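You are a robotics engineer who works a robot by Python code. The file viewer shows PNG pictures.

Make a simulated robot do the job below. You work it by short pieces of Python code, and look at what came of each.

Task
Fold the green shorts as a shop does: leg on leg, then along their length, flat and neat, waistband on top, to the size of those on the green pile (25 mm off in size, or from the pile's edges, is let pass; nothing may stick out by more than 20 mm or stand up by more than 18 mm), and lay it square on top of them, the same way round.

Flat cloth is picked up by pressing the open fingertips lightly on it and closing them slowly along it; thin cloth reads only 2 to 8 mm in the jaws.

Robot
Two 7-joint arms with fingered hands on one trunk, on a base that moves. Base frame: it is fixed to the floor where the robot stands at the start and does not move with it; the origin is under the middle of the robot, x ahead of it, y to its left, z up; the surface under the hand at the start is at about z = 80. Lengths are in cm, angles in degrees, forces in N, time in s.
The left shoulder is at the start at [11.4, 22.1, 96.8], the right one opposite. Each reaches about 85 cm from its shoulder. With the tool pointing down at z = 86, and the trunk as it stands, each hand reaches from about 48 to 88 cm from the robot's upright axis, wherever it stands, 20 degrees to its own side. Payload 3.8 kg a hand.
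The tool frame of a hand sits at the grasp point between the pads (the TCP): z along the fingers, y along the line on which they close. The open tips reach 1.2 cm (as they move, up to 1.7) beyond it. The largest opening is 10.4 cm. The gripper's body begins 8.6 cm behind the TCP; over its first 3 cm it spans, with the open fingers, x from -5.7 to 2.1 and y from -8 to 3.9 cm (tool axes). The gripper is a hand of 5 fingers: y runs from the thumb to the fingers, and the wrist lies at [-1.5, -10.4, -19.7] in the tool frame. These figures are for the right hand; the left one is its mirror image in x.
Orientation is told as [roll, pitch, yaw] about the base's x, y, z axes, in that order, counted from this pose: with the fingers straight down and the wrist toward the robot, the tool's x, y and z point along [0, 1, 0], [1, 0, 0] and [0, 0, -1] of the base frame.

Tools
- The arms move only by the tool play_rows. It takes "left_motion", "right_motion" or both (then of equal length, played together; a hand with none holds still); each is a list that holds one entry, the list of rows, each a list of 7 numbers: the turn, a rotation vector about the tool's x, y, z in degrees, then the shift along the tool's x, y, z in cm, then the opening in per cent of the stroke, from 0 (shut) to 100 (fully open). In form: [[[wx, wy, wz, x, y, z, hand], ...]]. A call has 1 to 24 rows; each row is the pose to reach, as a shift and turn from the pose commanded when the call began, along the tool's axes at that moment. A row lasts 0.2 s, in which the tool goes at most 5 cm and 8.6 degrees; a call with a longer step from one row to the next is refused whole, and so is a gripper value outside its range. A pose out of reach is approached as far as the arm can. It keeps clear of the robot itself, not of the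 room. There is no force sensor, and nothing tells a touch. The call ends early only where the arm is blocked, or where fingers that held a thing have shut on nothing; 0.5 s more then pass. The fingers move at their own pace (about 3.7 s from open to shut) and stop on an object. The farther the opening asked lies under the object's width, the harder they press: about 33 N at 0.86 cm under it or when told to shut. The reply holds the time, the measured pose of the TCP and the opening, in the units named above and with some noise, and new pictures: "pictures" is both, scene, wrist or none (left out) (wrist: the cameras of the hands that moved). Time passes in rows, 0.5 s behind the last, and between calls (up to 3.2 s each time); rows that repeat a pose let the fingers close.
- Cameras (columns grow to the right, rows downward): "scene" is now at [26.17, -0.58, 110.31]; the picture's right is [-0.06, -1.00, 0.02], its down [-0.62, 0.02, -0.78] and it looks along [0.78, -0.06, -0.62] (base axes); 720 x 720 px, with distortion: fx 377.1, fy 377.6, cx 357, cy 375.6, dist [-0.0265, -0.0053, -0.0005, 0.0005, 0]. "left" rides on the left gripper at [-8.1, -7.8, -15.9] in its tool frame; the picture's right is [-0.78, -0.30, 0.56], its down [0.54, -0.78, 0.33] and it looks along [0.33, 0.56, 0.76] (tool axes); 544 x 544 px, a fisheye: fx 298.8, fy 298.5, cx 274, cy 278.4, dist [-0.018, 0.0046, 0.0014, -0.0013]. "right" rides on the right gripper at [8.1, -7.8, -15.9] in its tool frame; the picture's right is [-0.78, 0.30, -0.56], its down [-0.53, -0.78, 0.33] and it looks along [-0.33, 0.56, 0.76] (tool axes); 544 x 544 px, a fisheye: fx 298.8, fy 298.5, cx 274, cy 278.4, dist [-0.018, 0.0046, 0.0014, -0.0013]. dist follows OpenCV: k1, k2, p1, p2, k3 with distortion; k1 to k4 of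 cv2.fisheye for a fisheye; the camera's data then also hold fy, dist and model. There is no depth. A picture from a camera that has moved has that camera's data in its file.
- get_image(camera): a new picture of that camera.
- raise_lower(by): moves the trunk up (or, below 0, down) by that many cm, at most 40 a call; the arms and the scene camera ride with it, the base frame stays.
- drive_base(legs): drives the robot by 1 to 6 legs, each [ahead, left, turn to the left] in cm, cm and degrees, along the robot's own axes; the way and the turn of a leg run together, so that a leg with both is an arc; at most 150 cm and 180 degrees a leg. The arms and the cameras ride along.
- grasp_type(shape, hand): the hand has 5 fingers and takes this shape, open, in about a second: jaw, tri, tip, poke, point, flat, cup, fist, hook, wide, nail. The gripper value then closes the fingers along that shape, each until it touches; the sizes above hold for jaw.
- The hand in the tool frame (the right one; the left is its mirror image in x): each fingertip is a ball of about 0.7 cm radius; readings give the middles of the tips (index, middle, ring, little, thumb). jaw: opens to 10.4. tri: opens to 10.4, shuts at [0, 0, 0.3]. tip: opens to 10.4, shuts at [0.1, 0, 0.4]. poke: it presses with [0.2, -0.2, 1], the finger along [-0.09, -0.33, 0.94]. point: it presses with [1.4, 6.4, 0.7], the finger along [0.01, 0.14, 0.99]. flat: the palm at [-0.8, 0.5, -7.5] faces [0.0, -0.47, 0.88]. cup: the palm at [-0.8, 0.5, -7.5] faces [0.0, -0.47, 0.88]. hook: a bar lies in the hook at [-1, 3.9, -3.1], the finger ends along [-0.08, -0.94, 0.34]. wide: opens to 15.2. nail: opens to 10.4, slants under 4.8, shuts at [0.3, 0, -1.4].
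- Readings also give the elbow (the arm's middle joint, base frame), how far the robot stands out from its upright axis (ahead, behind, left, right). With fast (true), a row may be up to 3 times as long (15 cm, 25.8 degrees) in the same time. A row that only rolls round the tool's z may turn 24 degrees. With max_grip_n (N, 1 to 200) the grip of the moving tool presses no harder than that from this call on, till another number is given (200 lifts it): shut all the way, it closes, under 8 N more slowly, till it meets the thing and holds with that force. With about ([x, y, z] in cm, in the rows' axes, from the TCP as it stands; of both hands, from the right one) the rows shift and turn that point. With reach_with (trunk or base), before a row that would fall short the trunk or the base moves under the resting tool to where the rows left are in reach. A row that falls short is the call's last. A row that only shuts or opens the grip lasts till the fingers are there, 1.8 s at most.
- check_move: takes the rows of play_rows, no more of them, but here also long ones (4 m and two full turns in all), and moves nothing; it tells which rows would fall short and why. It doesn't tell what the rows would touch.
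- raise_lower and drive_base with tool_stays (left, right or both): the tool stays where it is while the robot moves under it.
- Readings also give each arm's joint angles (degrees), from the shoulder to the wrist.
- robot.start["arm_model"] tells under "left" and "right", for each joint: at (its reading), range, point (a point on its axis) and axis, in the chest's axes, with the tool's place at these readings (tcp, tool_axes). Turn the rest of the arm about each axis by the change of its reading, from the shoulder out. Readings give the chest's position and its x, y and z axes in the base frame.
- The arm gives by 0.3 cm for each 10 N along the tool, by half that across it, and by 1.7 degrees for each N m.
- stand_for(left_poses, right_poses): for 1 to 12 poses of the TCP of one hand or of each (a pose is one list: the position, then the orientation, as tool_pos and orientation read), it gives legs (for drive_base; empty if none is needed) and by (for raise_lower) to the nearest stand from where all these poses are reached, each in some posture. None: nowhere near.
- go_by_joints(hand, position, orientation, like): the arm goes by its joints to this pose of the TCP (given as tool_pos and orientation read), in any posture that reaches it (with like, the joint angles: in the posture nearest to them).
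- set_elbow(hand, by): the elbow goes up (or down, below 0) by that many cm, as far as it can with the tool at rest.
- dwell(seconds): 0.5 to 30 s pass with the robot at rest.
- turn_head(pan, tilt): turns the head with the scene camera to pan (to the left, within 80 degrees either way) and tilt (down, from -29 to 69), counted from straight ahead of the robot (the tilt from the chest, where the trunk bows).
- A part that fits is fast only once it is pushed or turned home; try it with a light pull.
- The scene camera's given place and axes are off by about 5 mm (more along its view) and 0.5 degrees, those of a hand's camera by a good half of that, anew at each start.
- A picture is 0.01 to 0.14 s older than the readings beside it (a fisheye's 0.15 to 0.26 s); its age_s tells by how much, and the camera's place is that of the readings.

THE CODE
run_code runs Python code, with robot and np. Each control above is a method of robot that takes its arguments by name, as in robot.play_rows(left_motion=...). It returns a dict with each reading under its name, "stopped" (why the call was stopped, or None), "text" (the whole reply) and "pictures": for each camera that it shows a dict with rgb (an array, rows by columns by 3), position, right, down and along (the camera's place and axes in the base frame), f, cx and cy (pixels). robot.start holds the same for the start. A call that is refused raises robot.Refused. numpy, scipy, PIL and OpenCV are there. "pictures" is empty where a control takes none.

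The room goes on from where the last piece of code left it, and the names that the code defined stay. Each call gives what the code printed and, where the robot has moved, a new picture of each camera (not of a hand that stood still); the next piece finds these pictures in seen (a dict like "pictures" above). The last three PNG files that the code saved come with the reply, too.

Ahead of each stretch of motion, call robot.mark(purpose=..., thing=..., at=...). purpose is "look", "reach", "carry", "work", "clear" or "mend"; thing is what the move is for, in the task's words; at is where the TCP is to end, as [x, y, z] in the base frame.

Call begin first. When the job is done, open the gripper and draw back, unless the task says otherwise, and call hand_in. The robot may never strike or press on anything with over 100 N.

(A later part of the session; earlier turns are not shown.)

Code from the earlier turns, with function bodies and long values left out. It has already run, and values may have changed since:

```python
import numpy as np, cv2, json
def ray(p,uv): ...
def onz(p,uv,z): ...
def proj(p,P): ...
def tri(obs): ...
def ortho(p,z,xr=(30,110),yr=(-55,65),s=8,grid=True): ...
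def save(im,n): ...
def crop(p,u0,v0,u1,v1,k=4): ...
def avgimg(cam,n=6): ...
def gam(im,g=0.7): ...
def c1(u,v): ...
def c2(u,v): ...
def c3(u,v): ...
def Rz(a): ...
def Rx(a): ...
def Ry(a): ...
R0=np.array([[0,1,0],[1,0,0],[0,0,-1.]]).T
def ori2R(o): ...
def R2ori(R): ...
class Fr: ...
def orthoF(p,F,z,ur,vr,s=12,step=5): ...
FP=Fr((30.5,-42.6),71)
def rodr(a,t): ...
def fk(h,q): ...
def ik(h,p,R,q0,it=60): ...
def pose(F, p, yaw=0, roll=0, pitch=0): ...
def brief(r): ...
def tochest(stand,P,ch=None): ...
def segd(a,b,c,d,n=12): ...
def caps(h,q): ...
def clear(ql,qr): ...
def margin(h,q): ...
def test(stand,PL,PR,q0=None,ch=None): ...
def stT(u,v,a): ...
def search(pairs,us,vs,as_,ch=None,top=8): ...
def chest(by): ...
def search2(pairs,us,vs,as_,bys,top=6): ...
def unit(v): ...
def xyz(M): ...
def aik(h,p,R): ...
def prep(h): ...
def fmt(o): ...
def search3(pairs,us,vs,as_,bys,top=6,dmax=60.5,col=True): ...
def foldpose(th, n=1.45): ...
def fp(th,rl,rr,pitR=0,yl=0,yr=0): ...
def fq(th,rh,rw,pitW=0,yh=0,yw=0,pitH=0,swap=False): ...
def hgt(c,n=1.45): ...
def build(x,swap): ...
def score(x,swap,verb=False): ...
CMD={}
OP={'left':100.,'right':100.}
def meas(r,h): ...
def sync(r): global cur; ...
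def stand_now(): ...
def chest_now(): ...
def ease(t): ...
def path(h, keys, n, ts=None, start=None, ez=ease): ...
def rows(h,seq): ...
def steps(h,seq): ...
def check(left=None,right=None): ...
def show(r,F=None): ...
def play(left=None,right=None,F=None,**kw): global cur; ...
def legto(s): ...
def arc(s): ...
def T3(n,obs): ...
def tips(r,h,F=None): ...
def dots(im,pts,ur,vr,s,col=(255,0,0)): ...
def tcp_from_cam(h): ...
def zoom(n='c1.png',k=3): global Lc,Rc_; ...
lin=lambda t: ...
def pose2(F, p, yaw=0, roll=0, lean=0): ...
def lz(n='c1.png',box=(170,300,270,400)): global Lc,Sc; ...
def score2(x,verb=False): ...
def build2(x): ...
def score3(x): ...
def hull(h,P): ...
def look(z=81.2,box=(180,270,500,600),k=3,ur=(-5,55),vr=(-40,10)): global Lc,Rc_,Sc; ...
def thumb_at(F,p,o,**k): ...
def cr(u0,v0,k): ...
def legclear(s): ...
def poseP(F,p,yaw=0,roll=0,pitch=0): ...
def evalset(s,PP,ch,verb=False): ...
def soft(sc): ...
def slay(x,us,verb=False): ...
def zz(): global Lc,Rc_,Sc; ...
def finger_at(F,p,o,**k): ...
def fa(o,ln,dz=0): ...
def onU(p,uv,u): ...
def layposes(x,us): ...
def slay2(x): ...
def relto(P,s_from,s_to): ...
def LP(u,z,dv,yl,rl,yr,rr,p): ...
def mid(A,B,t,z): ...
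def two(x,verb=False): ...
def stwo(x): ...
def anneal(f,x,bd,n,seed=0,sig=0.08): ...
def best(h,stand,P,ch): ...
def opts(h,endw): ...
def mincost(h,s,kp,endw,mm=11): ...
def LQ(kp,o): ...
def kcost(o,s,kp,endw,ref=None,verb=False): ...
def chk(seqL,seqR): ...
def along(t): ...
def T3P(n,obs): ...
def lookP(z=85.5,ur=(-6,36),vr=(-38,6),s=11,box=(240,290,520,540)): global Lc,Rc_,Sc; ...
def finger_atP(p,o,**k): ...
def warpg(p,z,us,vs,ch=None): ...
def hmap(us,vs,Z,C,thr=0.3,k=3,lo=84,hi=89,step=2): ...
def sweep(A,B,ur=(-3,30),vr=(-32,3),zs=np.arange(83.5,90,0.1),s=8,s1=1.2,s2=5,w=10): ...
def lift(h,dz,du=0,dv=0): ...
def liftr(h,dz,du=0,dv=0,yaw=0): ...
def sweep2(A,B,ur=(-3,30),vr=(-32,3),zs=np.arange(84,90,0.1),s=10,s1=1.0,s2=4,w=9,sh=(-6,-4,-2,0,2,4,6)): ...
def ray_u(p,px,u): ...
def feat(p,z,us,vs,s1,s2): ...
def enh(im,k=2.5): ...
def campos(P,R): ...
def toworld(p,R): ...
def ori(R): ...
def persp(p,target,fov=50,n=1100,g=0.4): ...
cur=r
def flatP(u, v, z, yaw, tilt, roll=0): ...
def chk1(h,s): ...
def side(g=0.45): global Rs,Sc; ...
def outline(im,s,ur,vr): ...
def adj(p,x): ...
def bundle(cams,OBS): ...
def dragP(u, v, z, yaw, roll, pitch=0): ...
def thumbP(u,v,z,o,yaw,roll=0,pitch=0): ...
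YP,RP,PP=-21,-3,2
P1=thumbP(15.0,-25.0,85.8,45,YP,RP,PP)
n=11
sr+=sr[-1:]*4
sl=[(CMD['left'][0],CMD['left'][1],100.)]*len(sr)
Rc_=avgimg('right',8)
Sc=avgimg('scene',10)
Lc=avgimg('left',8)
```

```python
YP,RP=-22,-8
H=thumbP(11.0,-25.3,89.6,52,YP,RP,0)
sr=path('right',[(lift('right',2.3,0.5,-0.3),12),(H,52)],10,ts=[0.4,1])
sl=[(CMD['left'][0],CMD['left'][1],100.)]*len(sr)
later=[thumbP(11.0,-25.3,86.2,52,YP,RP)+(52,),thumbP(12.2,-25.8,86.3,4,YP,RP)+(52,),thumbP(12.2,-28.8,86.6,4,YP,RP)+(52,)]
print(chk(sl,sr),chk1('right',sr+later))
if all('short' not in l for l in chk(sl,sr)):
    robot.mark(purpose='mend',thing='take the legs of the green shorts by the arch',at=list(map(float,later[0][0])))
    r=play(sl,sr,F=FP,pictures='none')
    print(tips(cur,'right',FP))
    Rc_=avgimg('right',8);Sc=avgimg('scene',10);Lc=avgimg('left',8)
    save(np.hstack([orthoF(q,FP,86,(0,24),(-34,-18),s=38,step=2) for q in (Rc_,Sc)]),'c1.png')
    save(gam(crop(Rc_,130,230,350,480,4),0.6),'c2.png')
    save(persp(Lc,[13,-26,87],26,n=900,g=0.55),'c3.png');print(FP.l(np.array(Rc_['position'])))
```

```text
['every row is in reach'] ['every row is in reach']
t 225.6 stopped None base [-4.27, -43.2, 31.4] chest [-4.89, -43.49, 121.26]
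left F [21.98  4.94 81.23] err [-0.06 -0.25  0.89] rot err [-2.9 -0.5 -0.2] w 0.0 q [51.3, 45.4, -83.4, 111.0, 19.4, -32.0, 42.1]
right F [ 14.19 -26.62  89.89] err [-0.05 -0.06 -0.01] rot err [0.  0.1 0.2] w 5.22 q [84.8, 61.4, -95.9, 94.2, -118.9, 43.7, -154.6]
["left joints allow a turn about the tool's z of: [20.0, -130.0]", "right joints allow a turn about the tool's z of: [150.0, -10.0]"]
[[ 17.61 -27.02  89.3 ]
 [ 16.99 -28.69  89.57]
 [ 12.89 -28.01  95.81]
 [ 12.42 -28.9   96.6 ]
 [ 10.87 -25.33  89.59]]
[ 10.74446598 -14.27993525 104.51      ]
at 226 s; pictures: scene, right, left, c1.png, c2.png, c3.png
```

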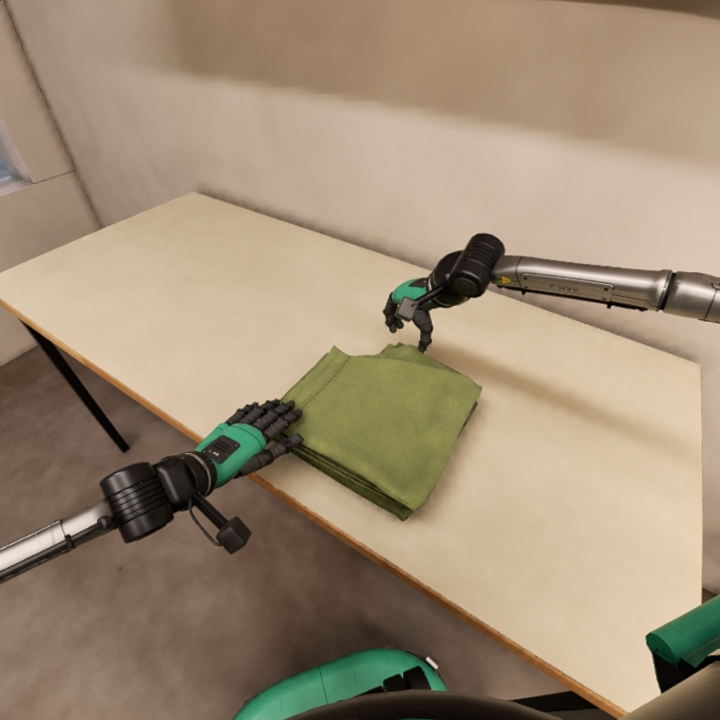

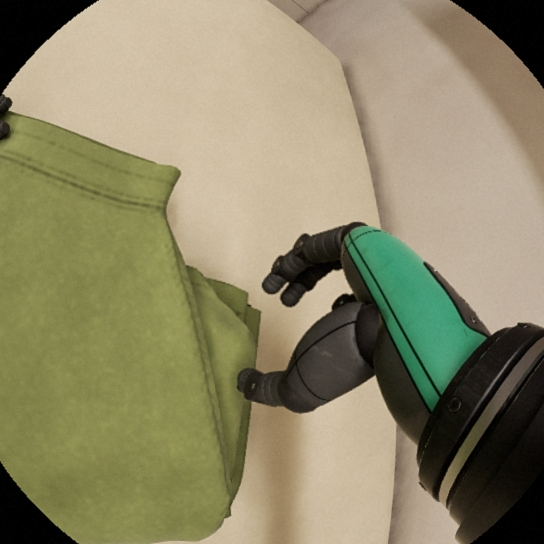

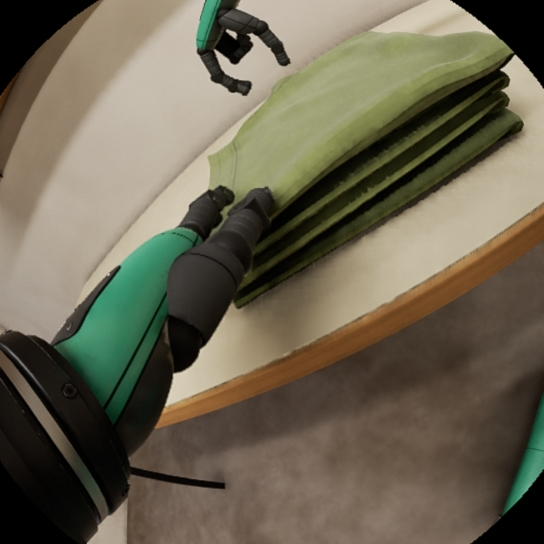

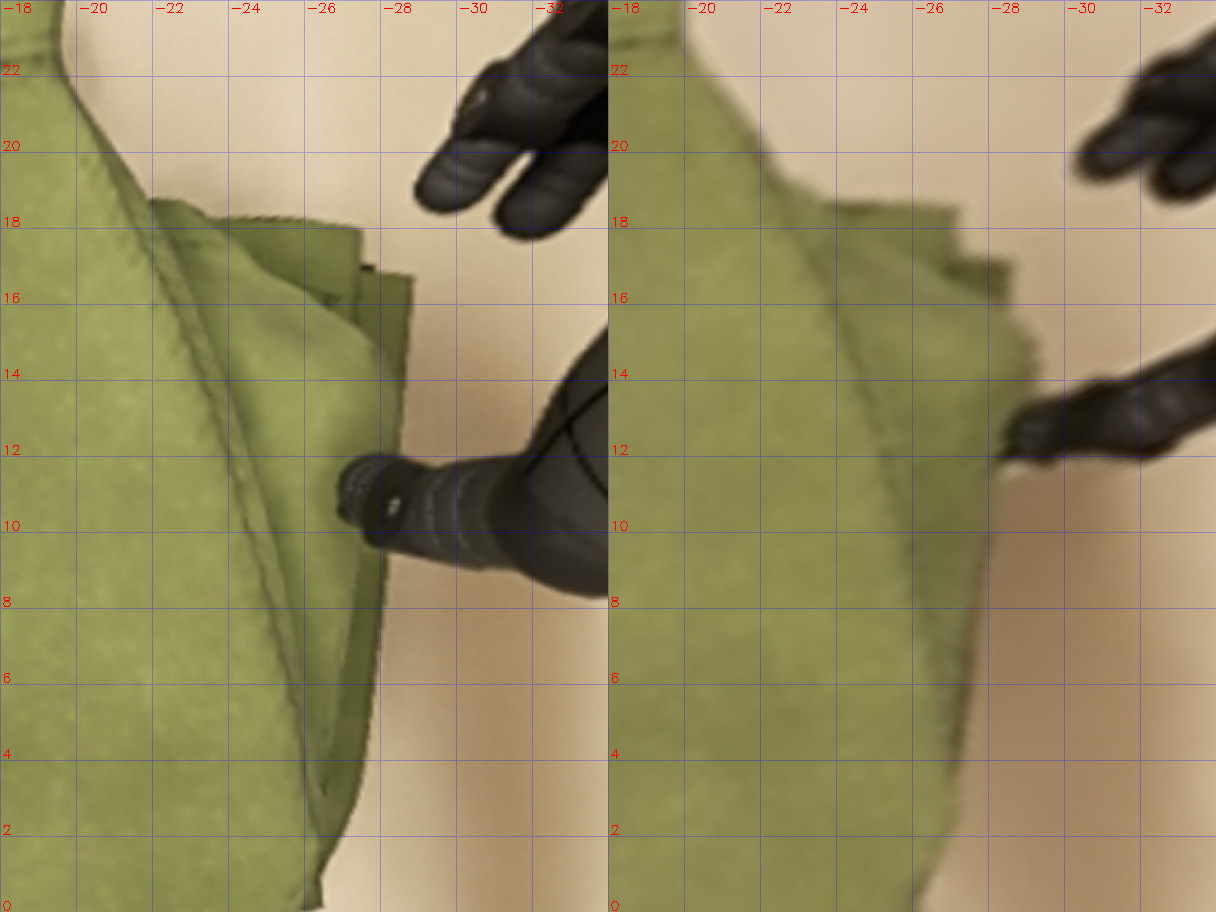

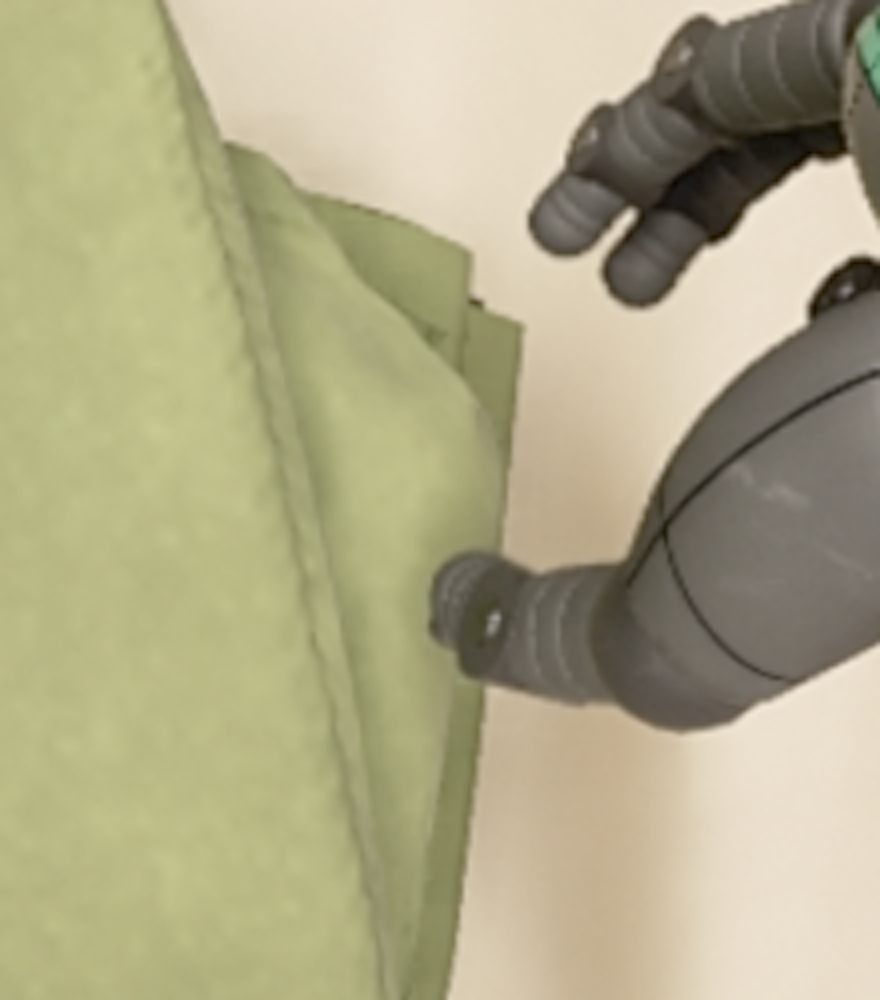

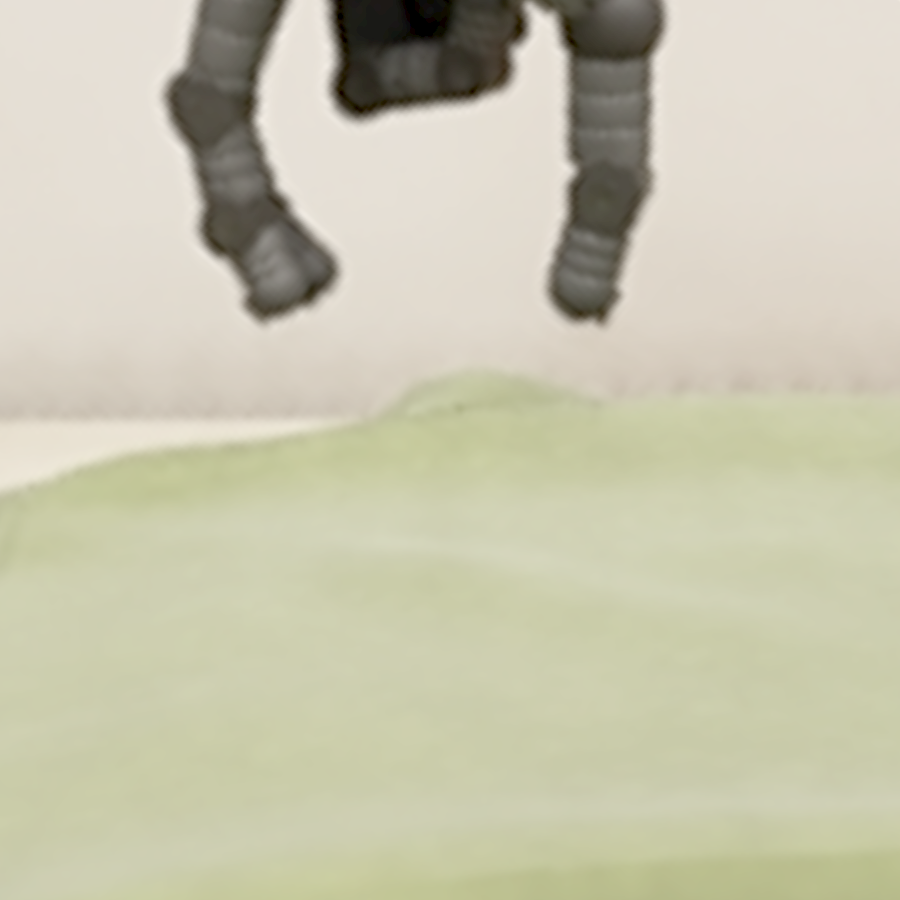

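```python
sr=path('right',[(thumbP(10.7,-25.3,86.4,52,YP,RP,0),52)],6)
n=11
for i in range(1,n+1):
    o=52*(1-i/n);t=i/n;P,R=thumbP(10.7+1.3*t,-25.3-0.35*t,86.4+0.1*t,max(o,5),YP,RP,0);sr.append((P,R,o))
sr+=sr[-1:]*4
sl=[(CMD['left'][0],CMD['left'][1],100.)]*len(sr)
print(chk(sl,sr))
if all('short' not in l for l in chk(sl,sr)):
    r=play(sl,sr,F=FP,pictures='none',max_grip_n=20)
    print(tips(cur,'right',FP))
    Rc_=avgimg('right',6);Sc=avgimg('scene',6);Lc=avgimg('left',6);Sb,Rb=Sc,Rc_
    save(gam(crop(Rc_,150,230,350,450,5),0.6),'c1.png');save(gam(crop(Sc,350,305,470,395,9),0.6),'c2.png');save(persp(Lc,[13,-26,87],26,n=900,g=0.55),'c3.png')
```

```text
['every row is in reach']
t 230.4 stopped None base [-4.27, -43.2, 31.4] chest [-4.89, -43.49, 121.27]
left F [21.96  4.9  81.27] err [-0.08 -0.3   0.93] rot err [-2.9 -0.5 -0.3] w 9.58 q [51.3, 45.4, -83.4, 111.0, 19.4, -31.9, 42.1]
right F [ 12.97 -26.06  86.79] err [-0.03 -0.05 -0.01] rot err [0.  0.1 0.2] w 0.15 q [83.0, 62.2, -98.9, 95.0, -122.9, 40.0, -151.0]
["left joints allow a turn about the tool's z of: [20.0, -130.0]", "right joints allow a turn about the tool's z of: [160.0, -10.0]"]
[[ 14.32 -25.59  86.29]
 [ 12.7  -27.    86.81]
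 [ 11.99 -27.39  93.59]
 [ 11.42 -28.37  94.23]
 [ 12.95 -25.95  86.67]]
at 230 s; pictures: scene, right, c1.png, c2.png, c3.png
```

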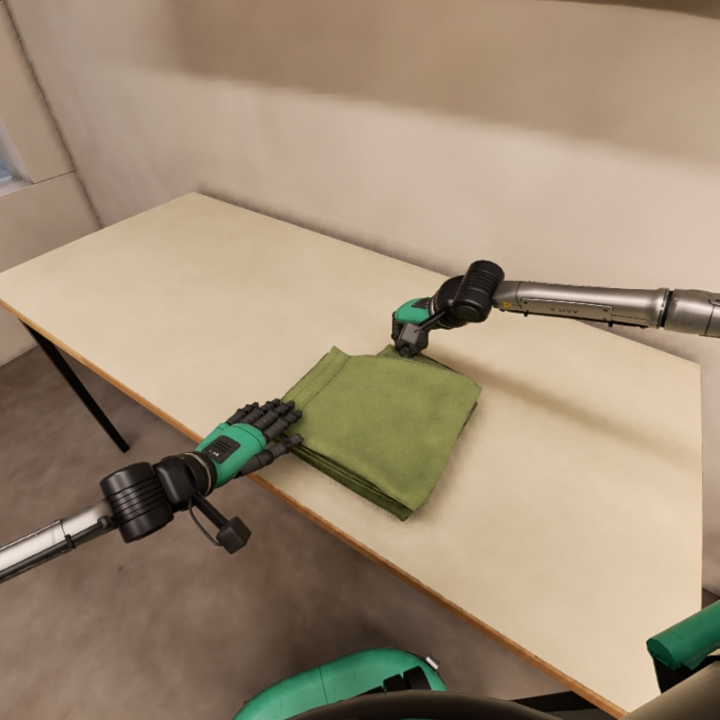

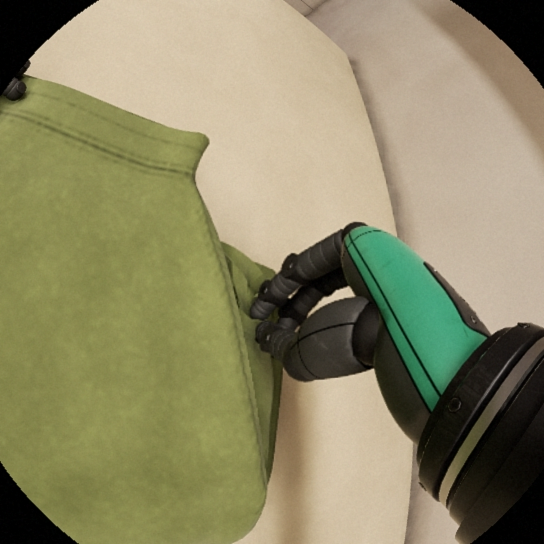

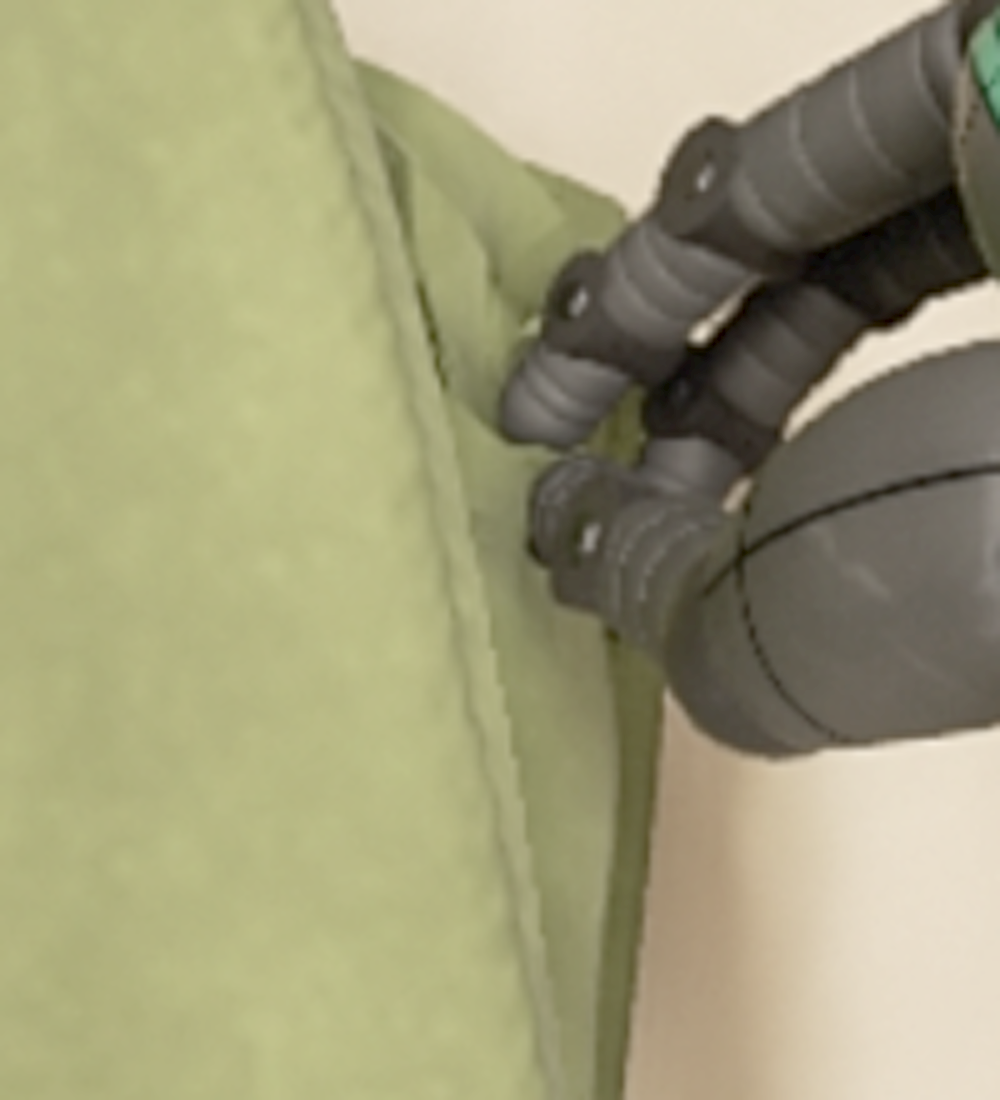

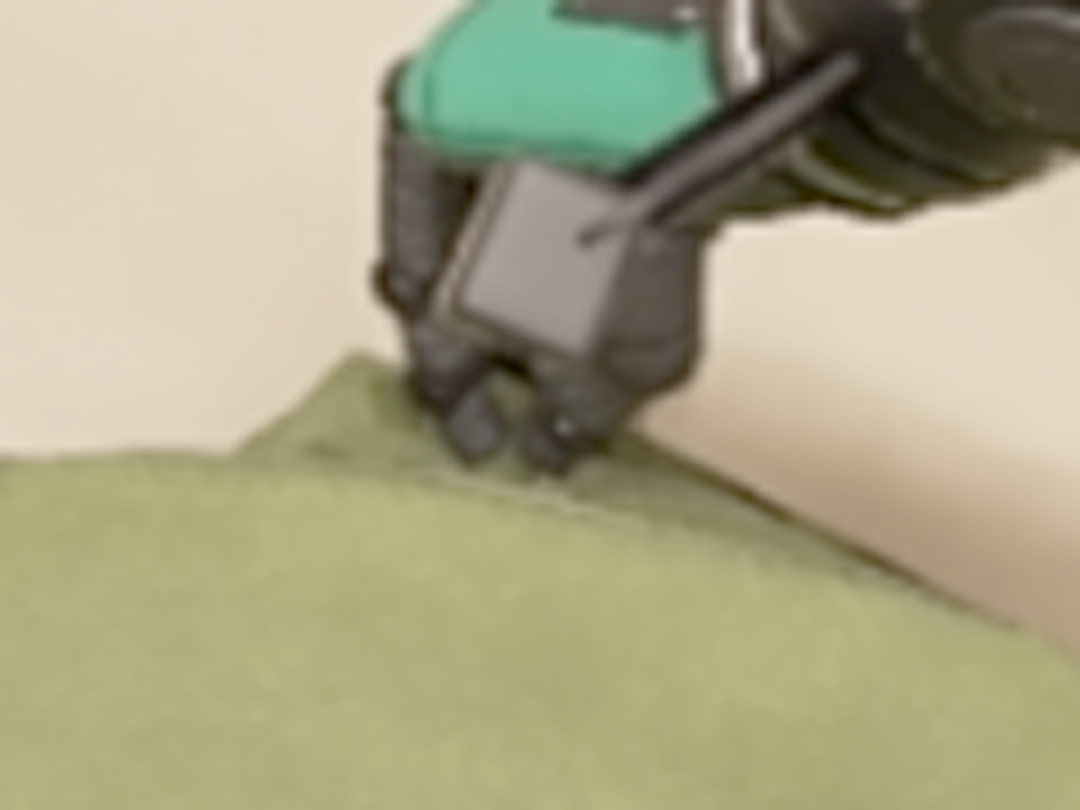

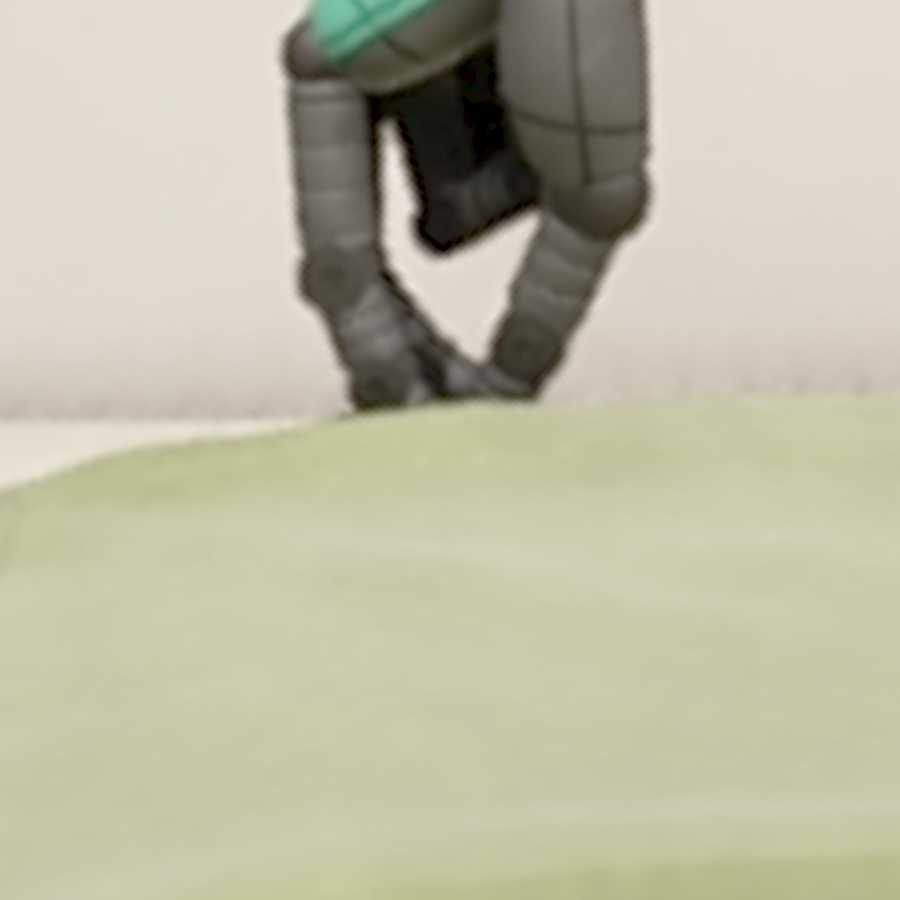

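```python
sr=path('right',[(lift('right',1.8,0.3,-0.2),14),(poseP(FP,[15.5,-29.0,91.5],-24,-6,0),14)],8,ts=[0.4,1])
sl=[(CMD['left'][0],CMD['left'][1],100.)]*len(sr)
print(chk(sl,sr))
if all('short' not in l for l in chk(sl,sr)):
    robot.mark(purpose='mend',thing='leg corner of the green shorts',at=list(map(float,sr[-1][0])))
    r=play(sl,sr,F=FP,pictures='none')
    Rc_=avgimg('right',10);Sc=avgimg('scene',10);Lc=avgimg('left',6)
    save(np.hstack([orthoF(q,FP,86,(0,24),(-34,-18),s=38,step=2) for q in (Rc_,Sc)]),'c1.png')
    print(proj(Rc_,FP.w(np.array([[16,-25,86.]]))))
    save(enh(crop(Rc_,150,260,290,420,8),1.6),'c2.png')
    save(persp(Lc,[13,-26,87],26,n=900,g=0.55),'c3.png');print(FP.l(np.array(Rc_['position'])))
```

```text
['every row is in reach']
t 232.5 stopped None base [-4.27, -43.2, 31.4] chest [-4.89, -43.49, 121.27]
left F [21.96  4.9  81.27] err [-0.08 -0.3   0.93] rot err [-2.9 -0.5 -0.2] w 9.58 q [51.3, 45.4, -83.4, 111.0, 19.4, -31.9, 42.1]
right F [ 15.46 -29.06  91.53] err [-0.04 -0.06  0.03] rot err [ 0.2 -0.   0.2] w 1.44 q [86.3, 60.1, -95.4, 88.6, -113.1, 41.0, -158.1]
["left joints allow a turn about the tool's z of: [20.0, -130.0]", "right joints allow a turn about the tool's z of: [140.0, 0.0]"]
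[[178.18793122 331.74950661]]
[ 11.58398286 -16.99450914 106.28      ]
at 233 s; pictures: scene, right, c1.png, c2.png, c3.png
```

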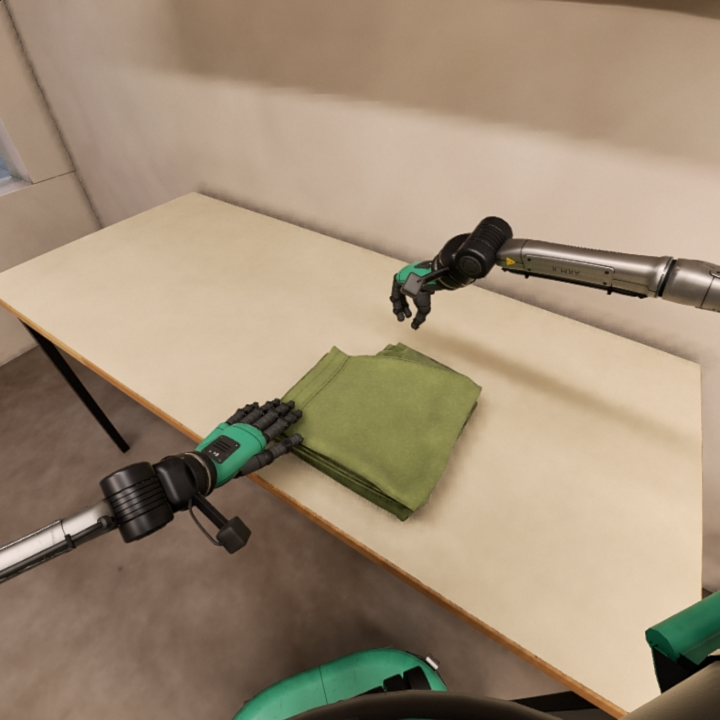

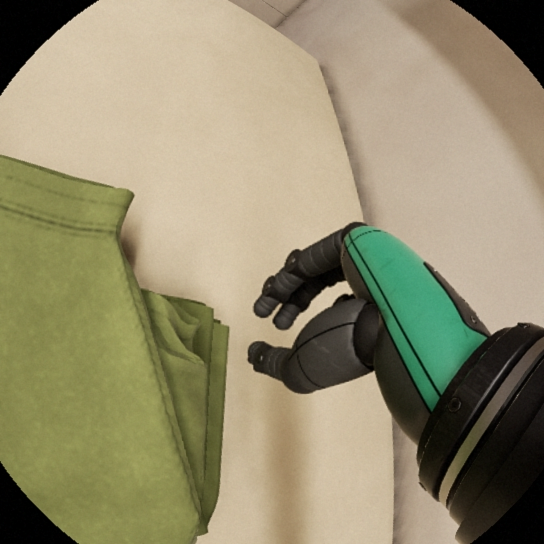

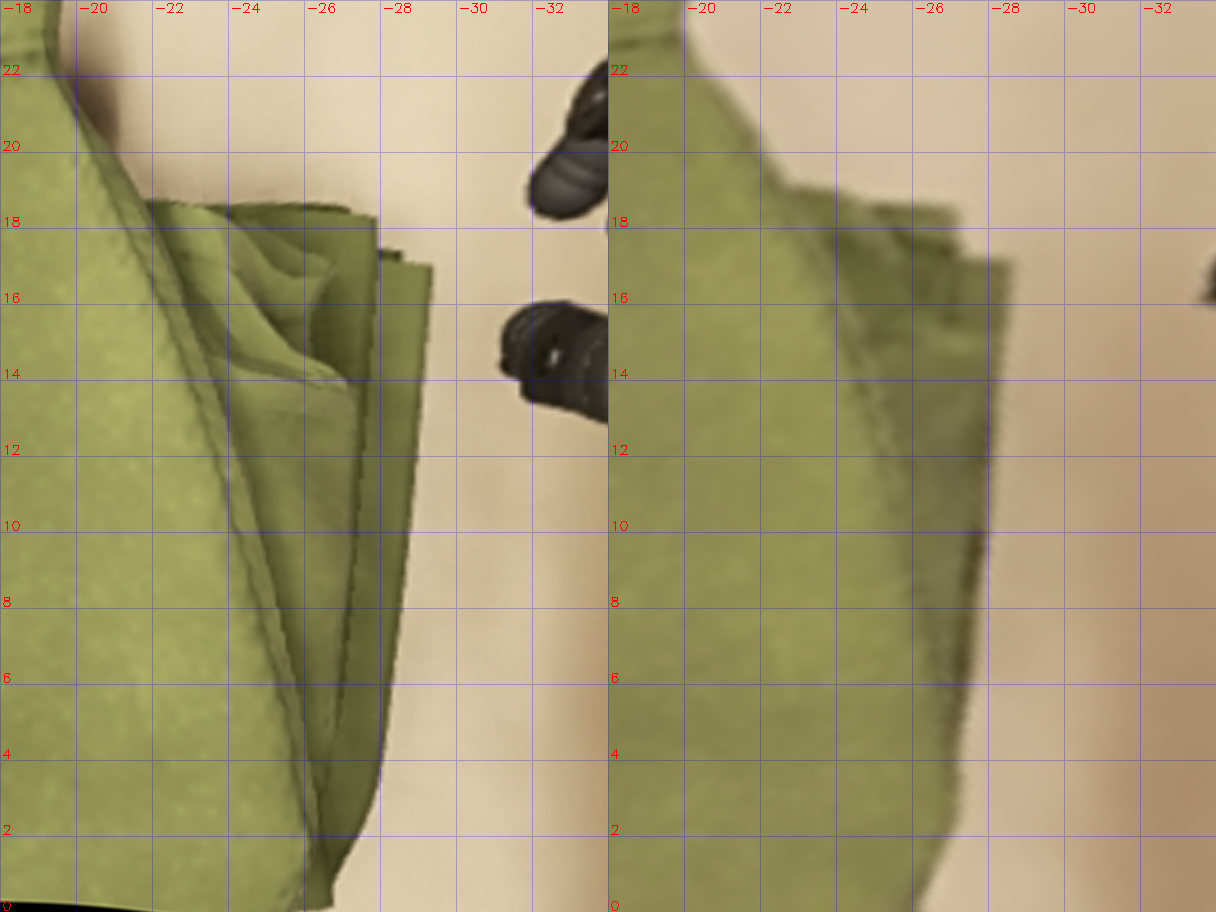

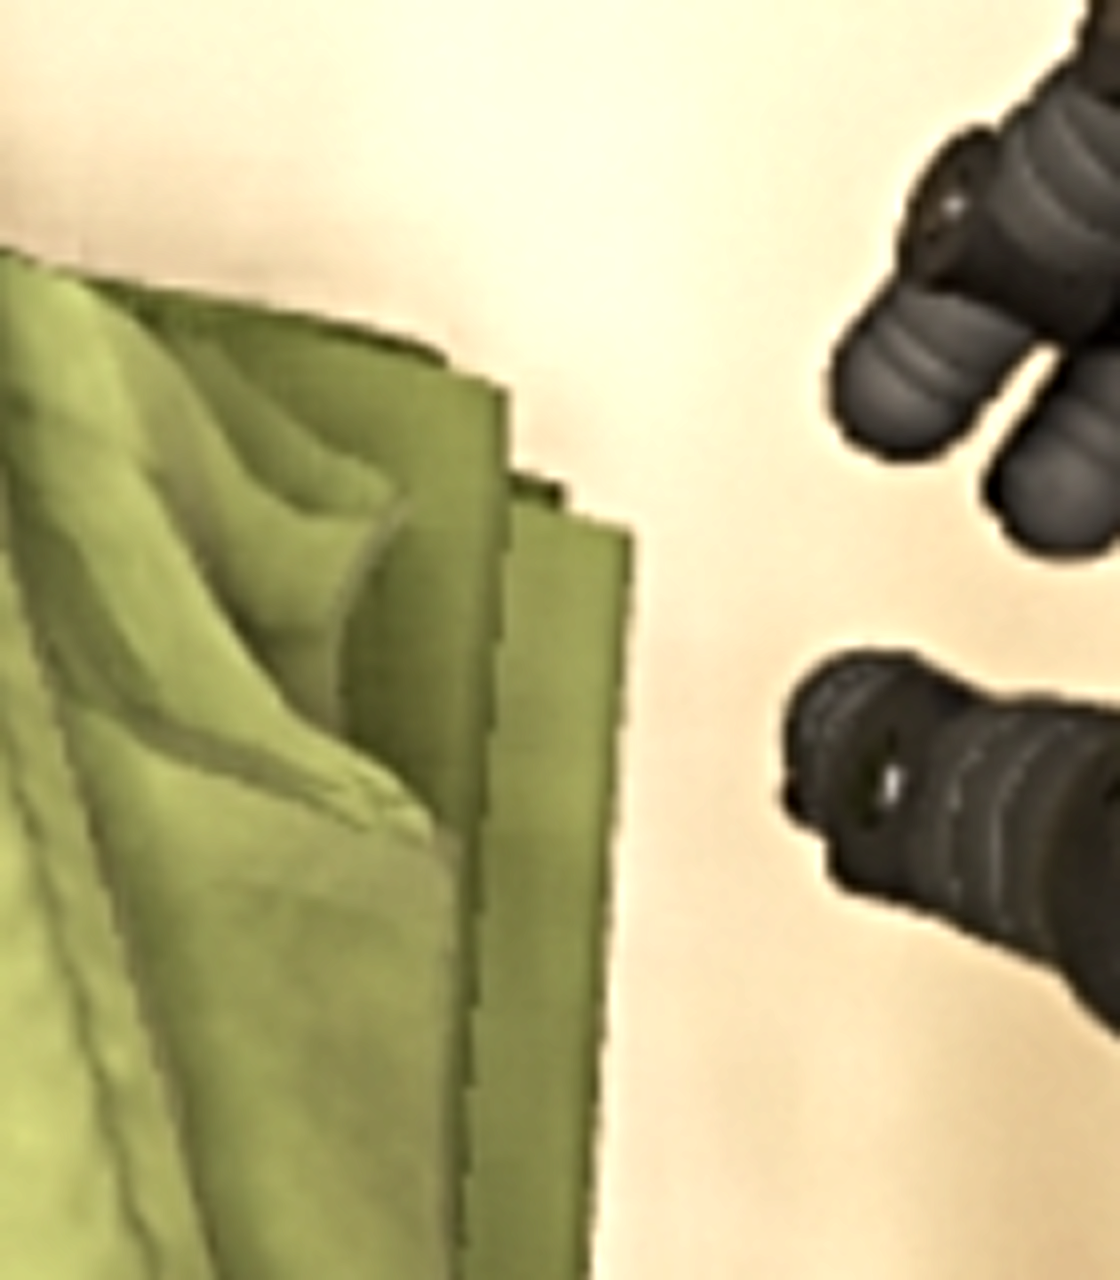

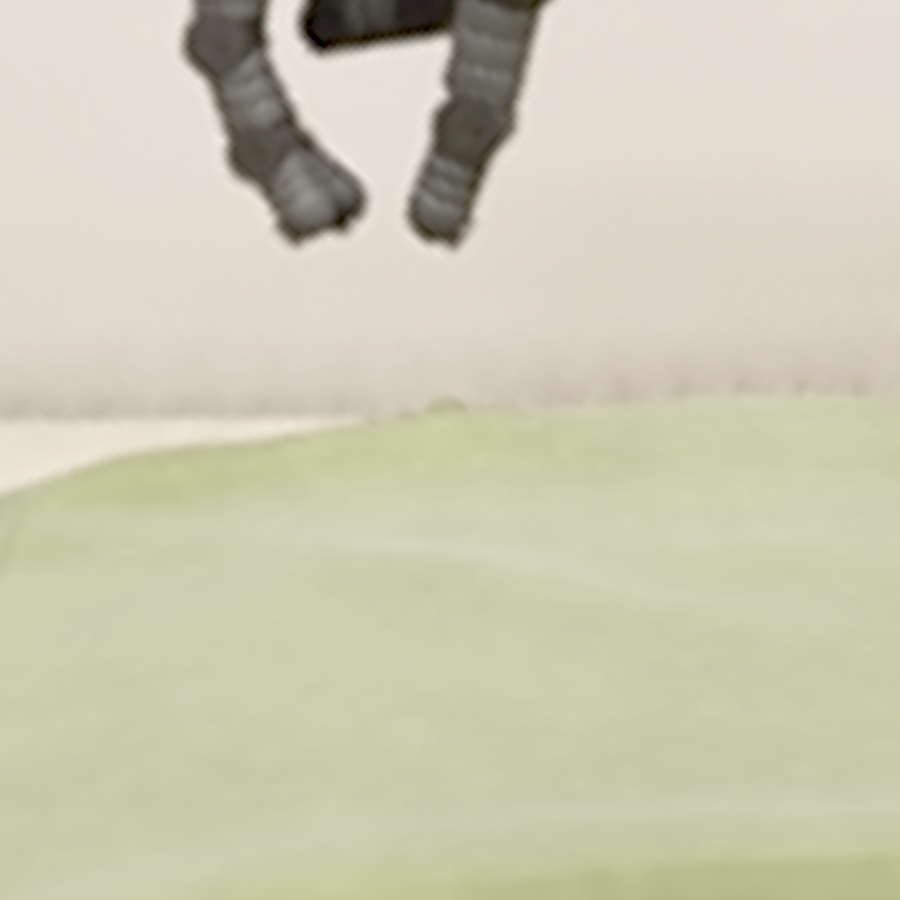

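```python
YP,RP=-22,-6
def tcpP(u,v,z): return poseP(FP,[u,v,z],0,0,0)[0],FP.R@Rz(YP)@Rx(RP)@R0
sr=path('right',[(tcpP(13.9,-26.0,89.6),27),(tcpP(13.8,-25.9,86.7),27)],9,ts=[0.5,1])
n=6
for i in range(1,n+1):
    t=i/n;P,R=tcpP(13.8-0.4*t,-25.9+0.2*t,86.7);sr.append((P,R,27*(1-t)))
sr+=sr[-1:]*4
sl=[(CMD['left'][0],CMD['left'][1],100.)]*len(sr)
print(chk(sl,sr))
if all('short' not in l for l in chk(sl,sr)):
    robot.mark(purpose='mend',thing='take the legs of the green shorts by the ridge',at=list(map(float,sr[-1][0])))
    r=play(sl,sr,F=FP,pictures='none',max_grip_n=25)
    T=tips(cur,'right',FP);print(T,np.linalg.norm(T[0]-T[4]).round(2),np.linalg.norm(T[1]-T[4]).round(2))
    Rc_=avgimg('right',6);Sc=avgimg('scene',6);Lc=avgimg('left',6);Sb,Rb=Sc,Rc_
    save(gam(crop(Rc_,170,240,340,420,6),0.6),'c1.png');save(gam(crop(Sc,350,305,470,395,9),0.6),'c2.png');save(persp(Lc,[13,-26,87],20,n=800,g=0.55),'c3.png')
```

```text
['every row is in reach']
t 237.7 stopped None base [-4.27, -43.2, 31.4] chest [-4.87, -43.49, 121.27]
left F [21.97  4.87 81.28] err [-0.07 -0.33  0.94] rot err [-2.9 -0.5 -0.3] w 9.58 q [51.4, 45.3, -83.4, 111.0, 19.5, -31.9, 42.1]
right F [ 13.37 -25.75  86.65] err [-0.03 -0.05 -0.05] rot err [ 0.  -0.2  0.2] w 0.52 q [81.6, 62.0, -97.3, 94.1, -120.6, 39.0, -152.4]
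["left joints allow a turn about the tool's z of: [20.0, -130.0]", "right joints allow a turn about the tool's z of: [160.0, -10.0]"]
[[ 14.84 -25.27  86.1 ]
 [ 13.87 -26.75  86.46]
 [ 12.22 -27.26  93.45]
 [ 11.76 -28.29  93.99]
 [ 13.26 -25.28  86.62]] 1.66 1.6
at 238 s; pictures: scene, right, c1.png, c2.png, c3.png
```

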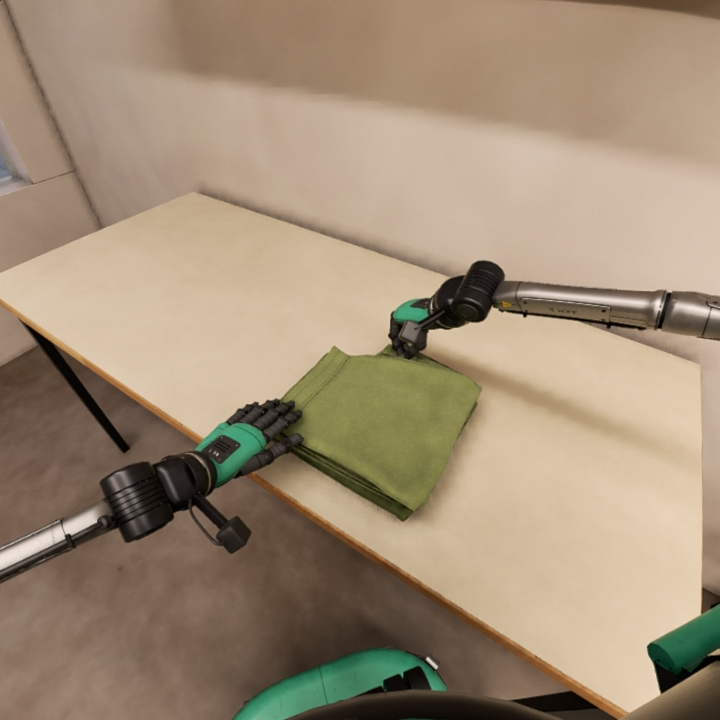

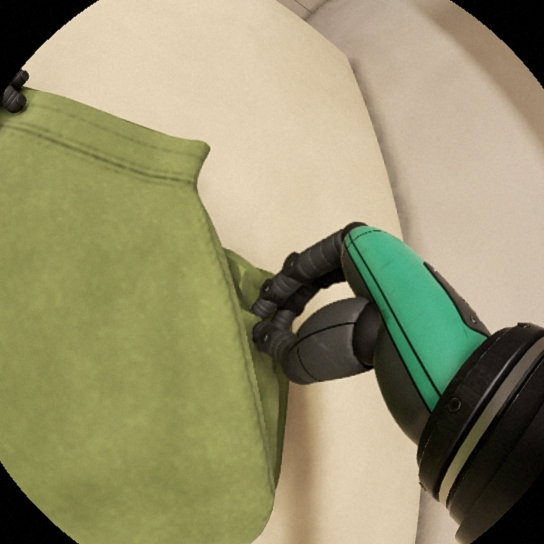

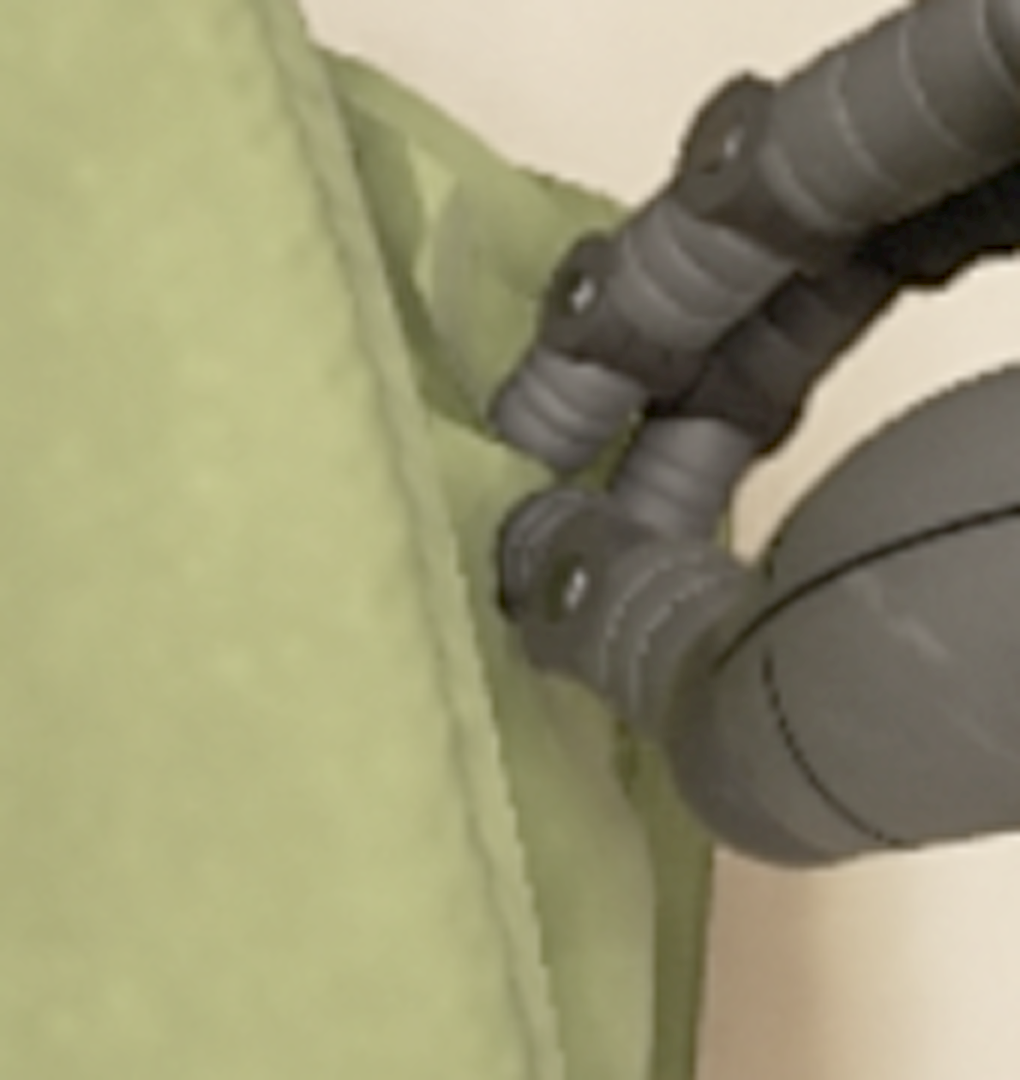

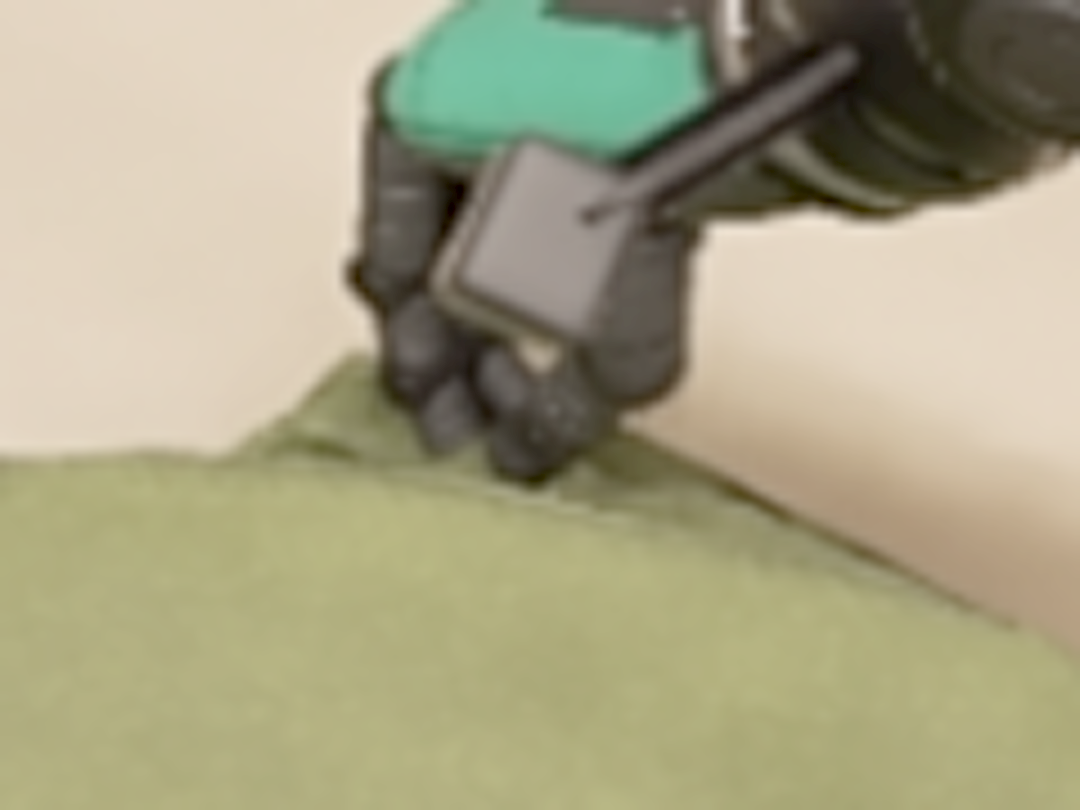

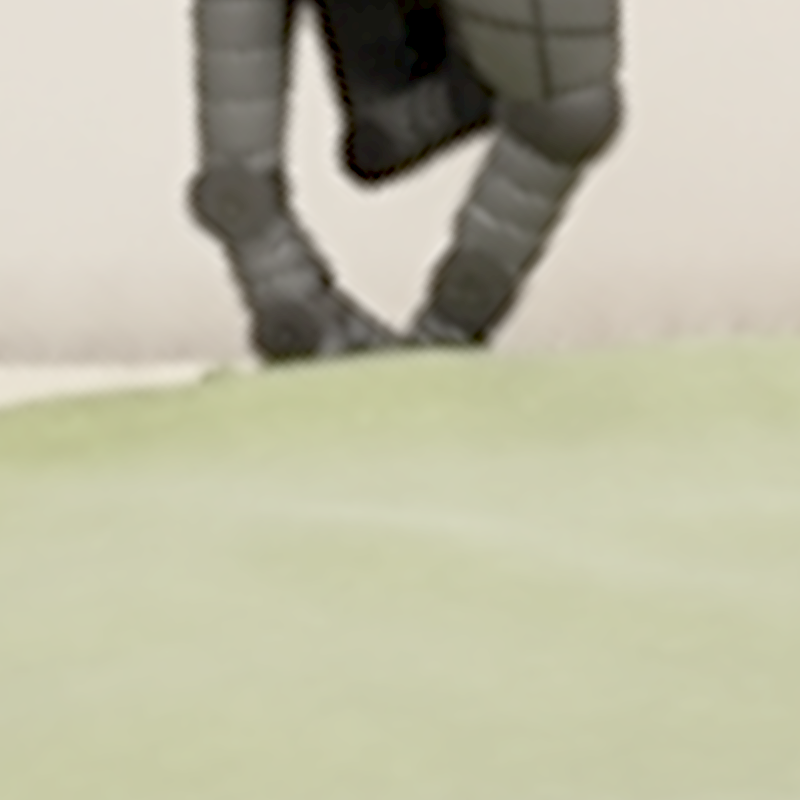

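```python
lookP(z=85.8)
save(persp(Rc_,[13,-25,86],70,1000,0.6),'c3.png')
print(tips(cur,'right',FP),tips(cur,'left',FP),FP.l(CMD['right'][0]),OP)
```

```text
[[ 14.84 -25.27  86.1 ]
 [ 13.87 -26.75  86.46]
 [ 12.22 -27.26  93.45]
 [ 11.76 -28.29  93.99]
 [ 13.26 -25.28  86.62]] [[21.35 -3.77 86.3 ]
 [23.65 -4.76 85.99]
 [25.82 -3.58 86.27]
 [27.82 -0.96 86.78]
 [18.24  0.55 87.33]] [ 13.4 -25.7  86.7] {'left': 100.0, 'right': 0.0}
at 238 s; pictures: c1.png, c2.png, c3.png
```

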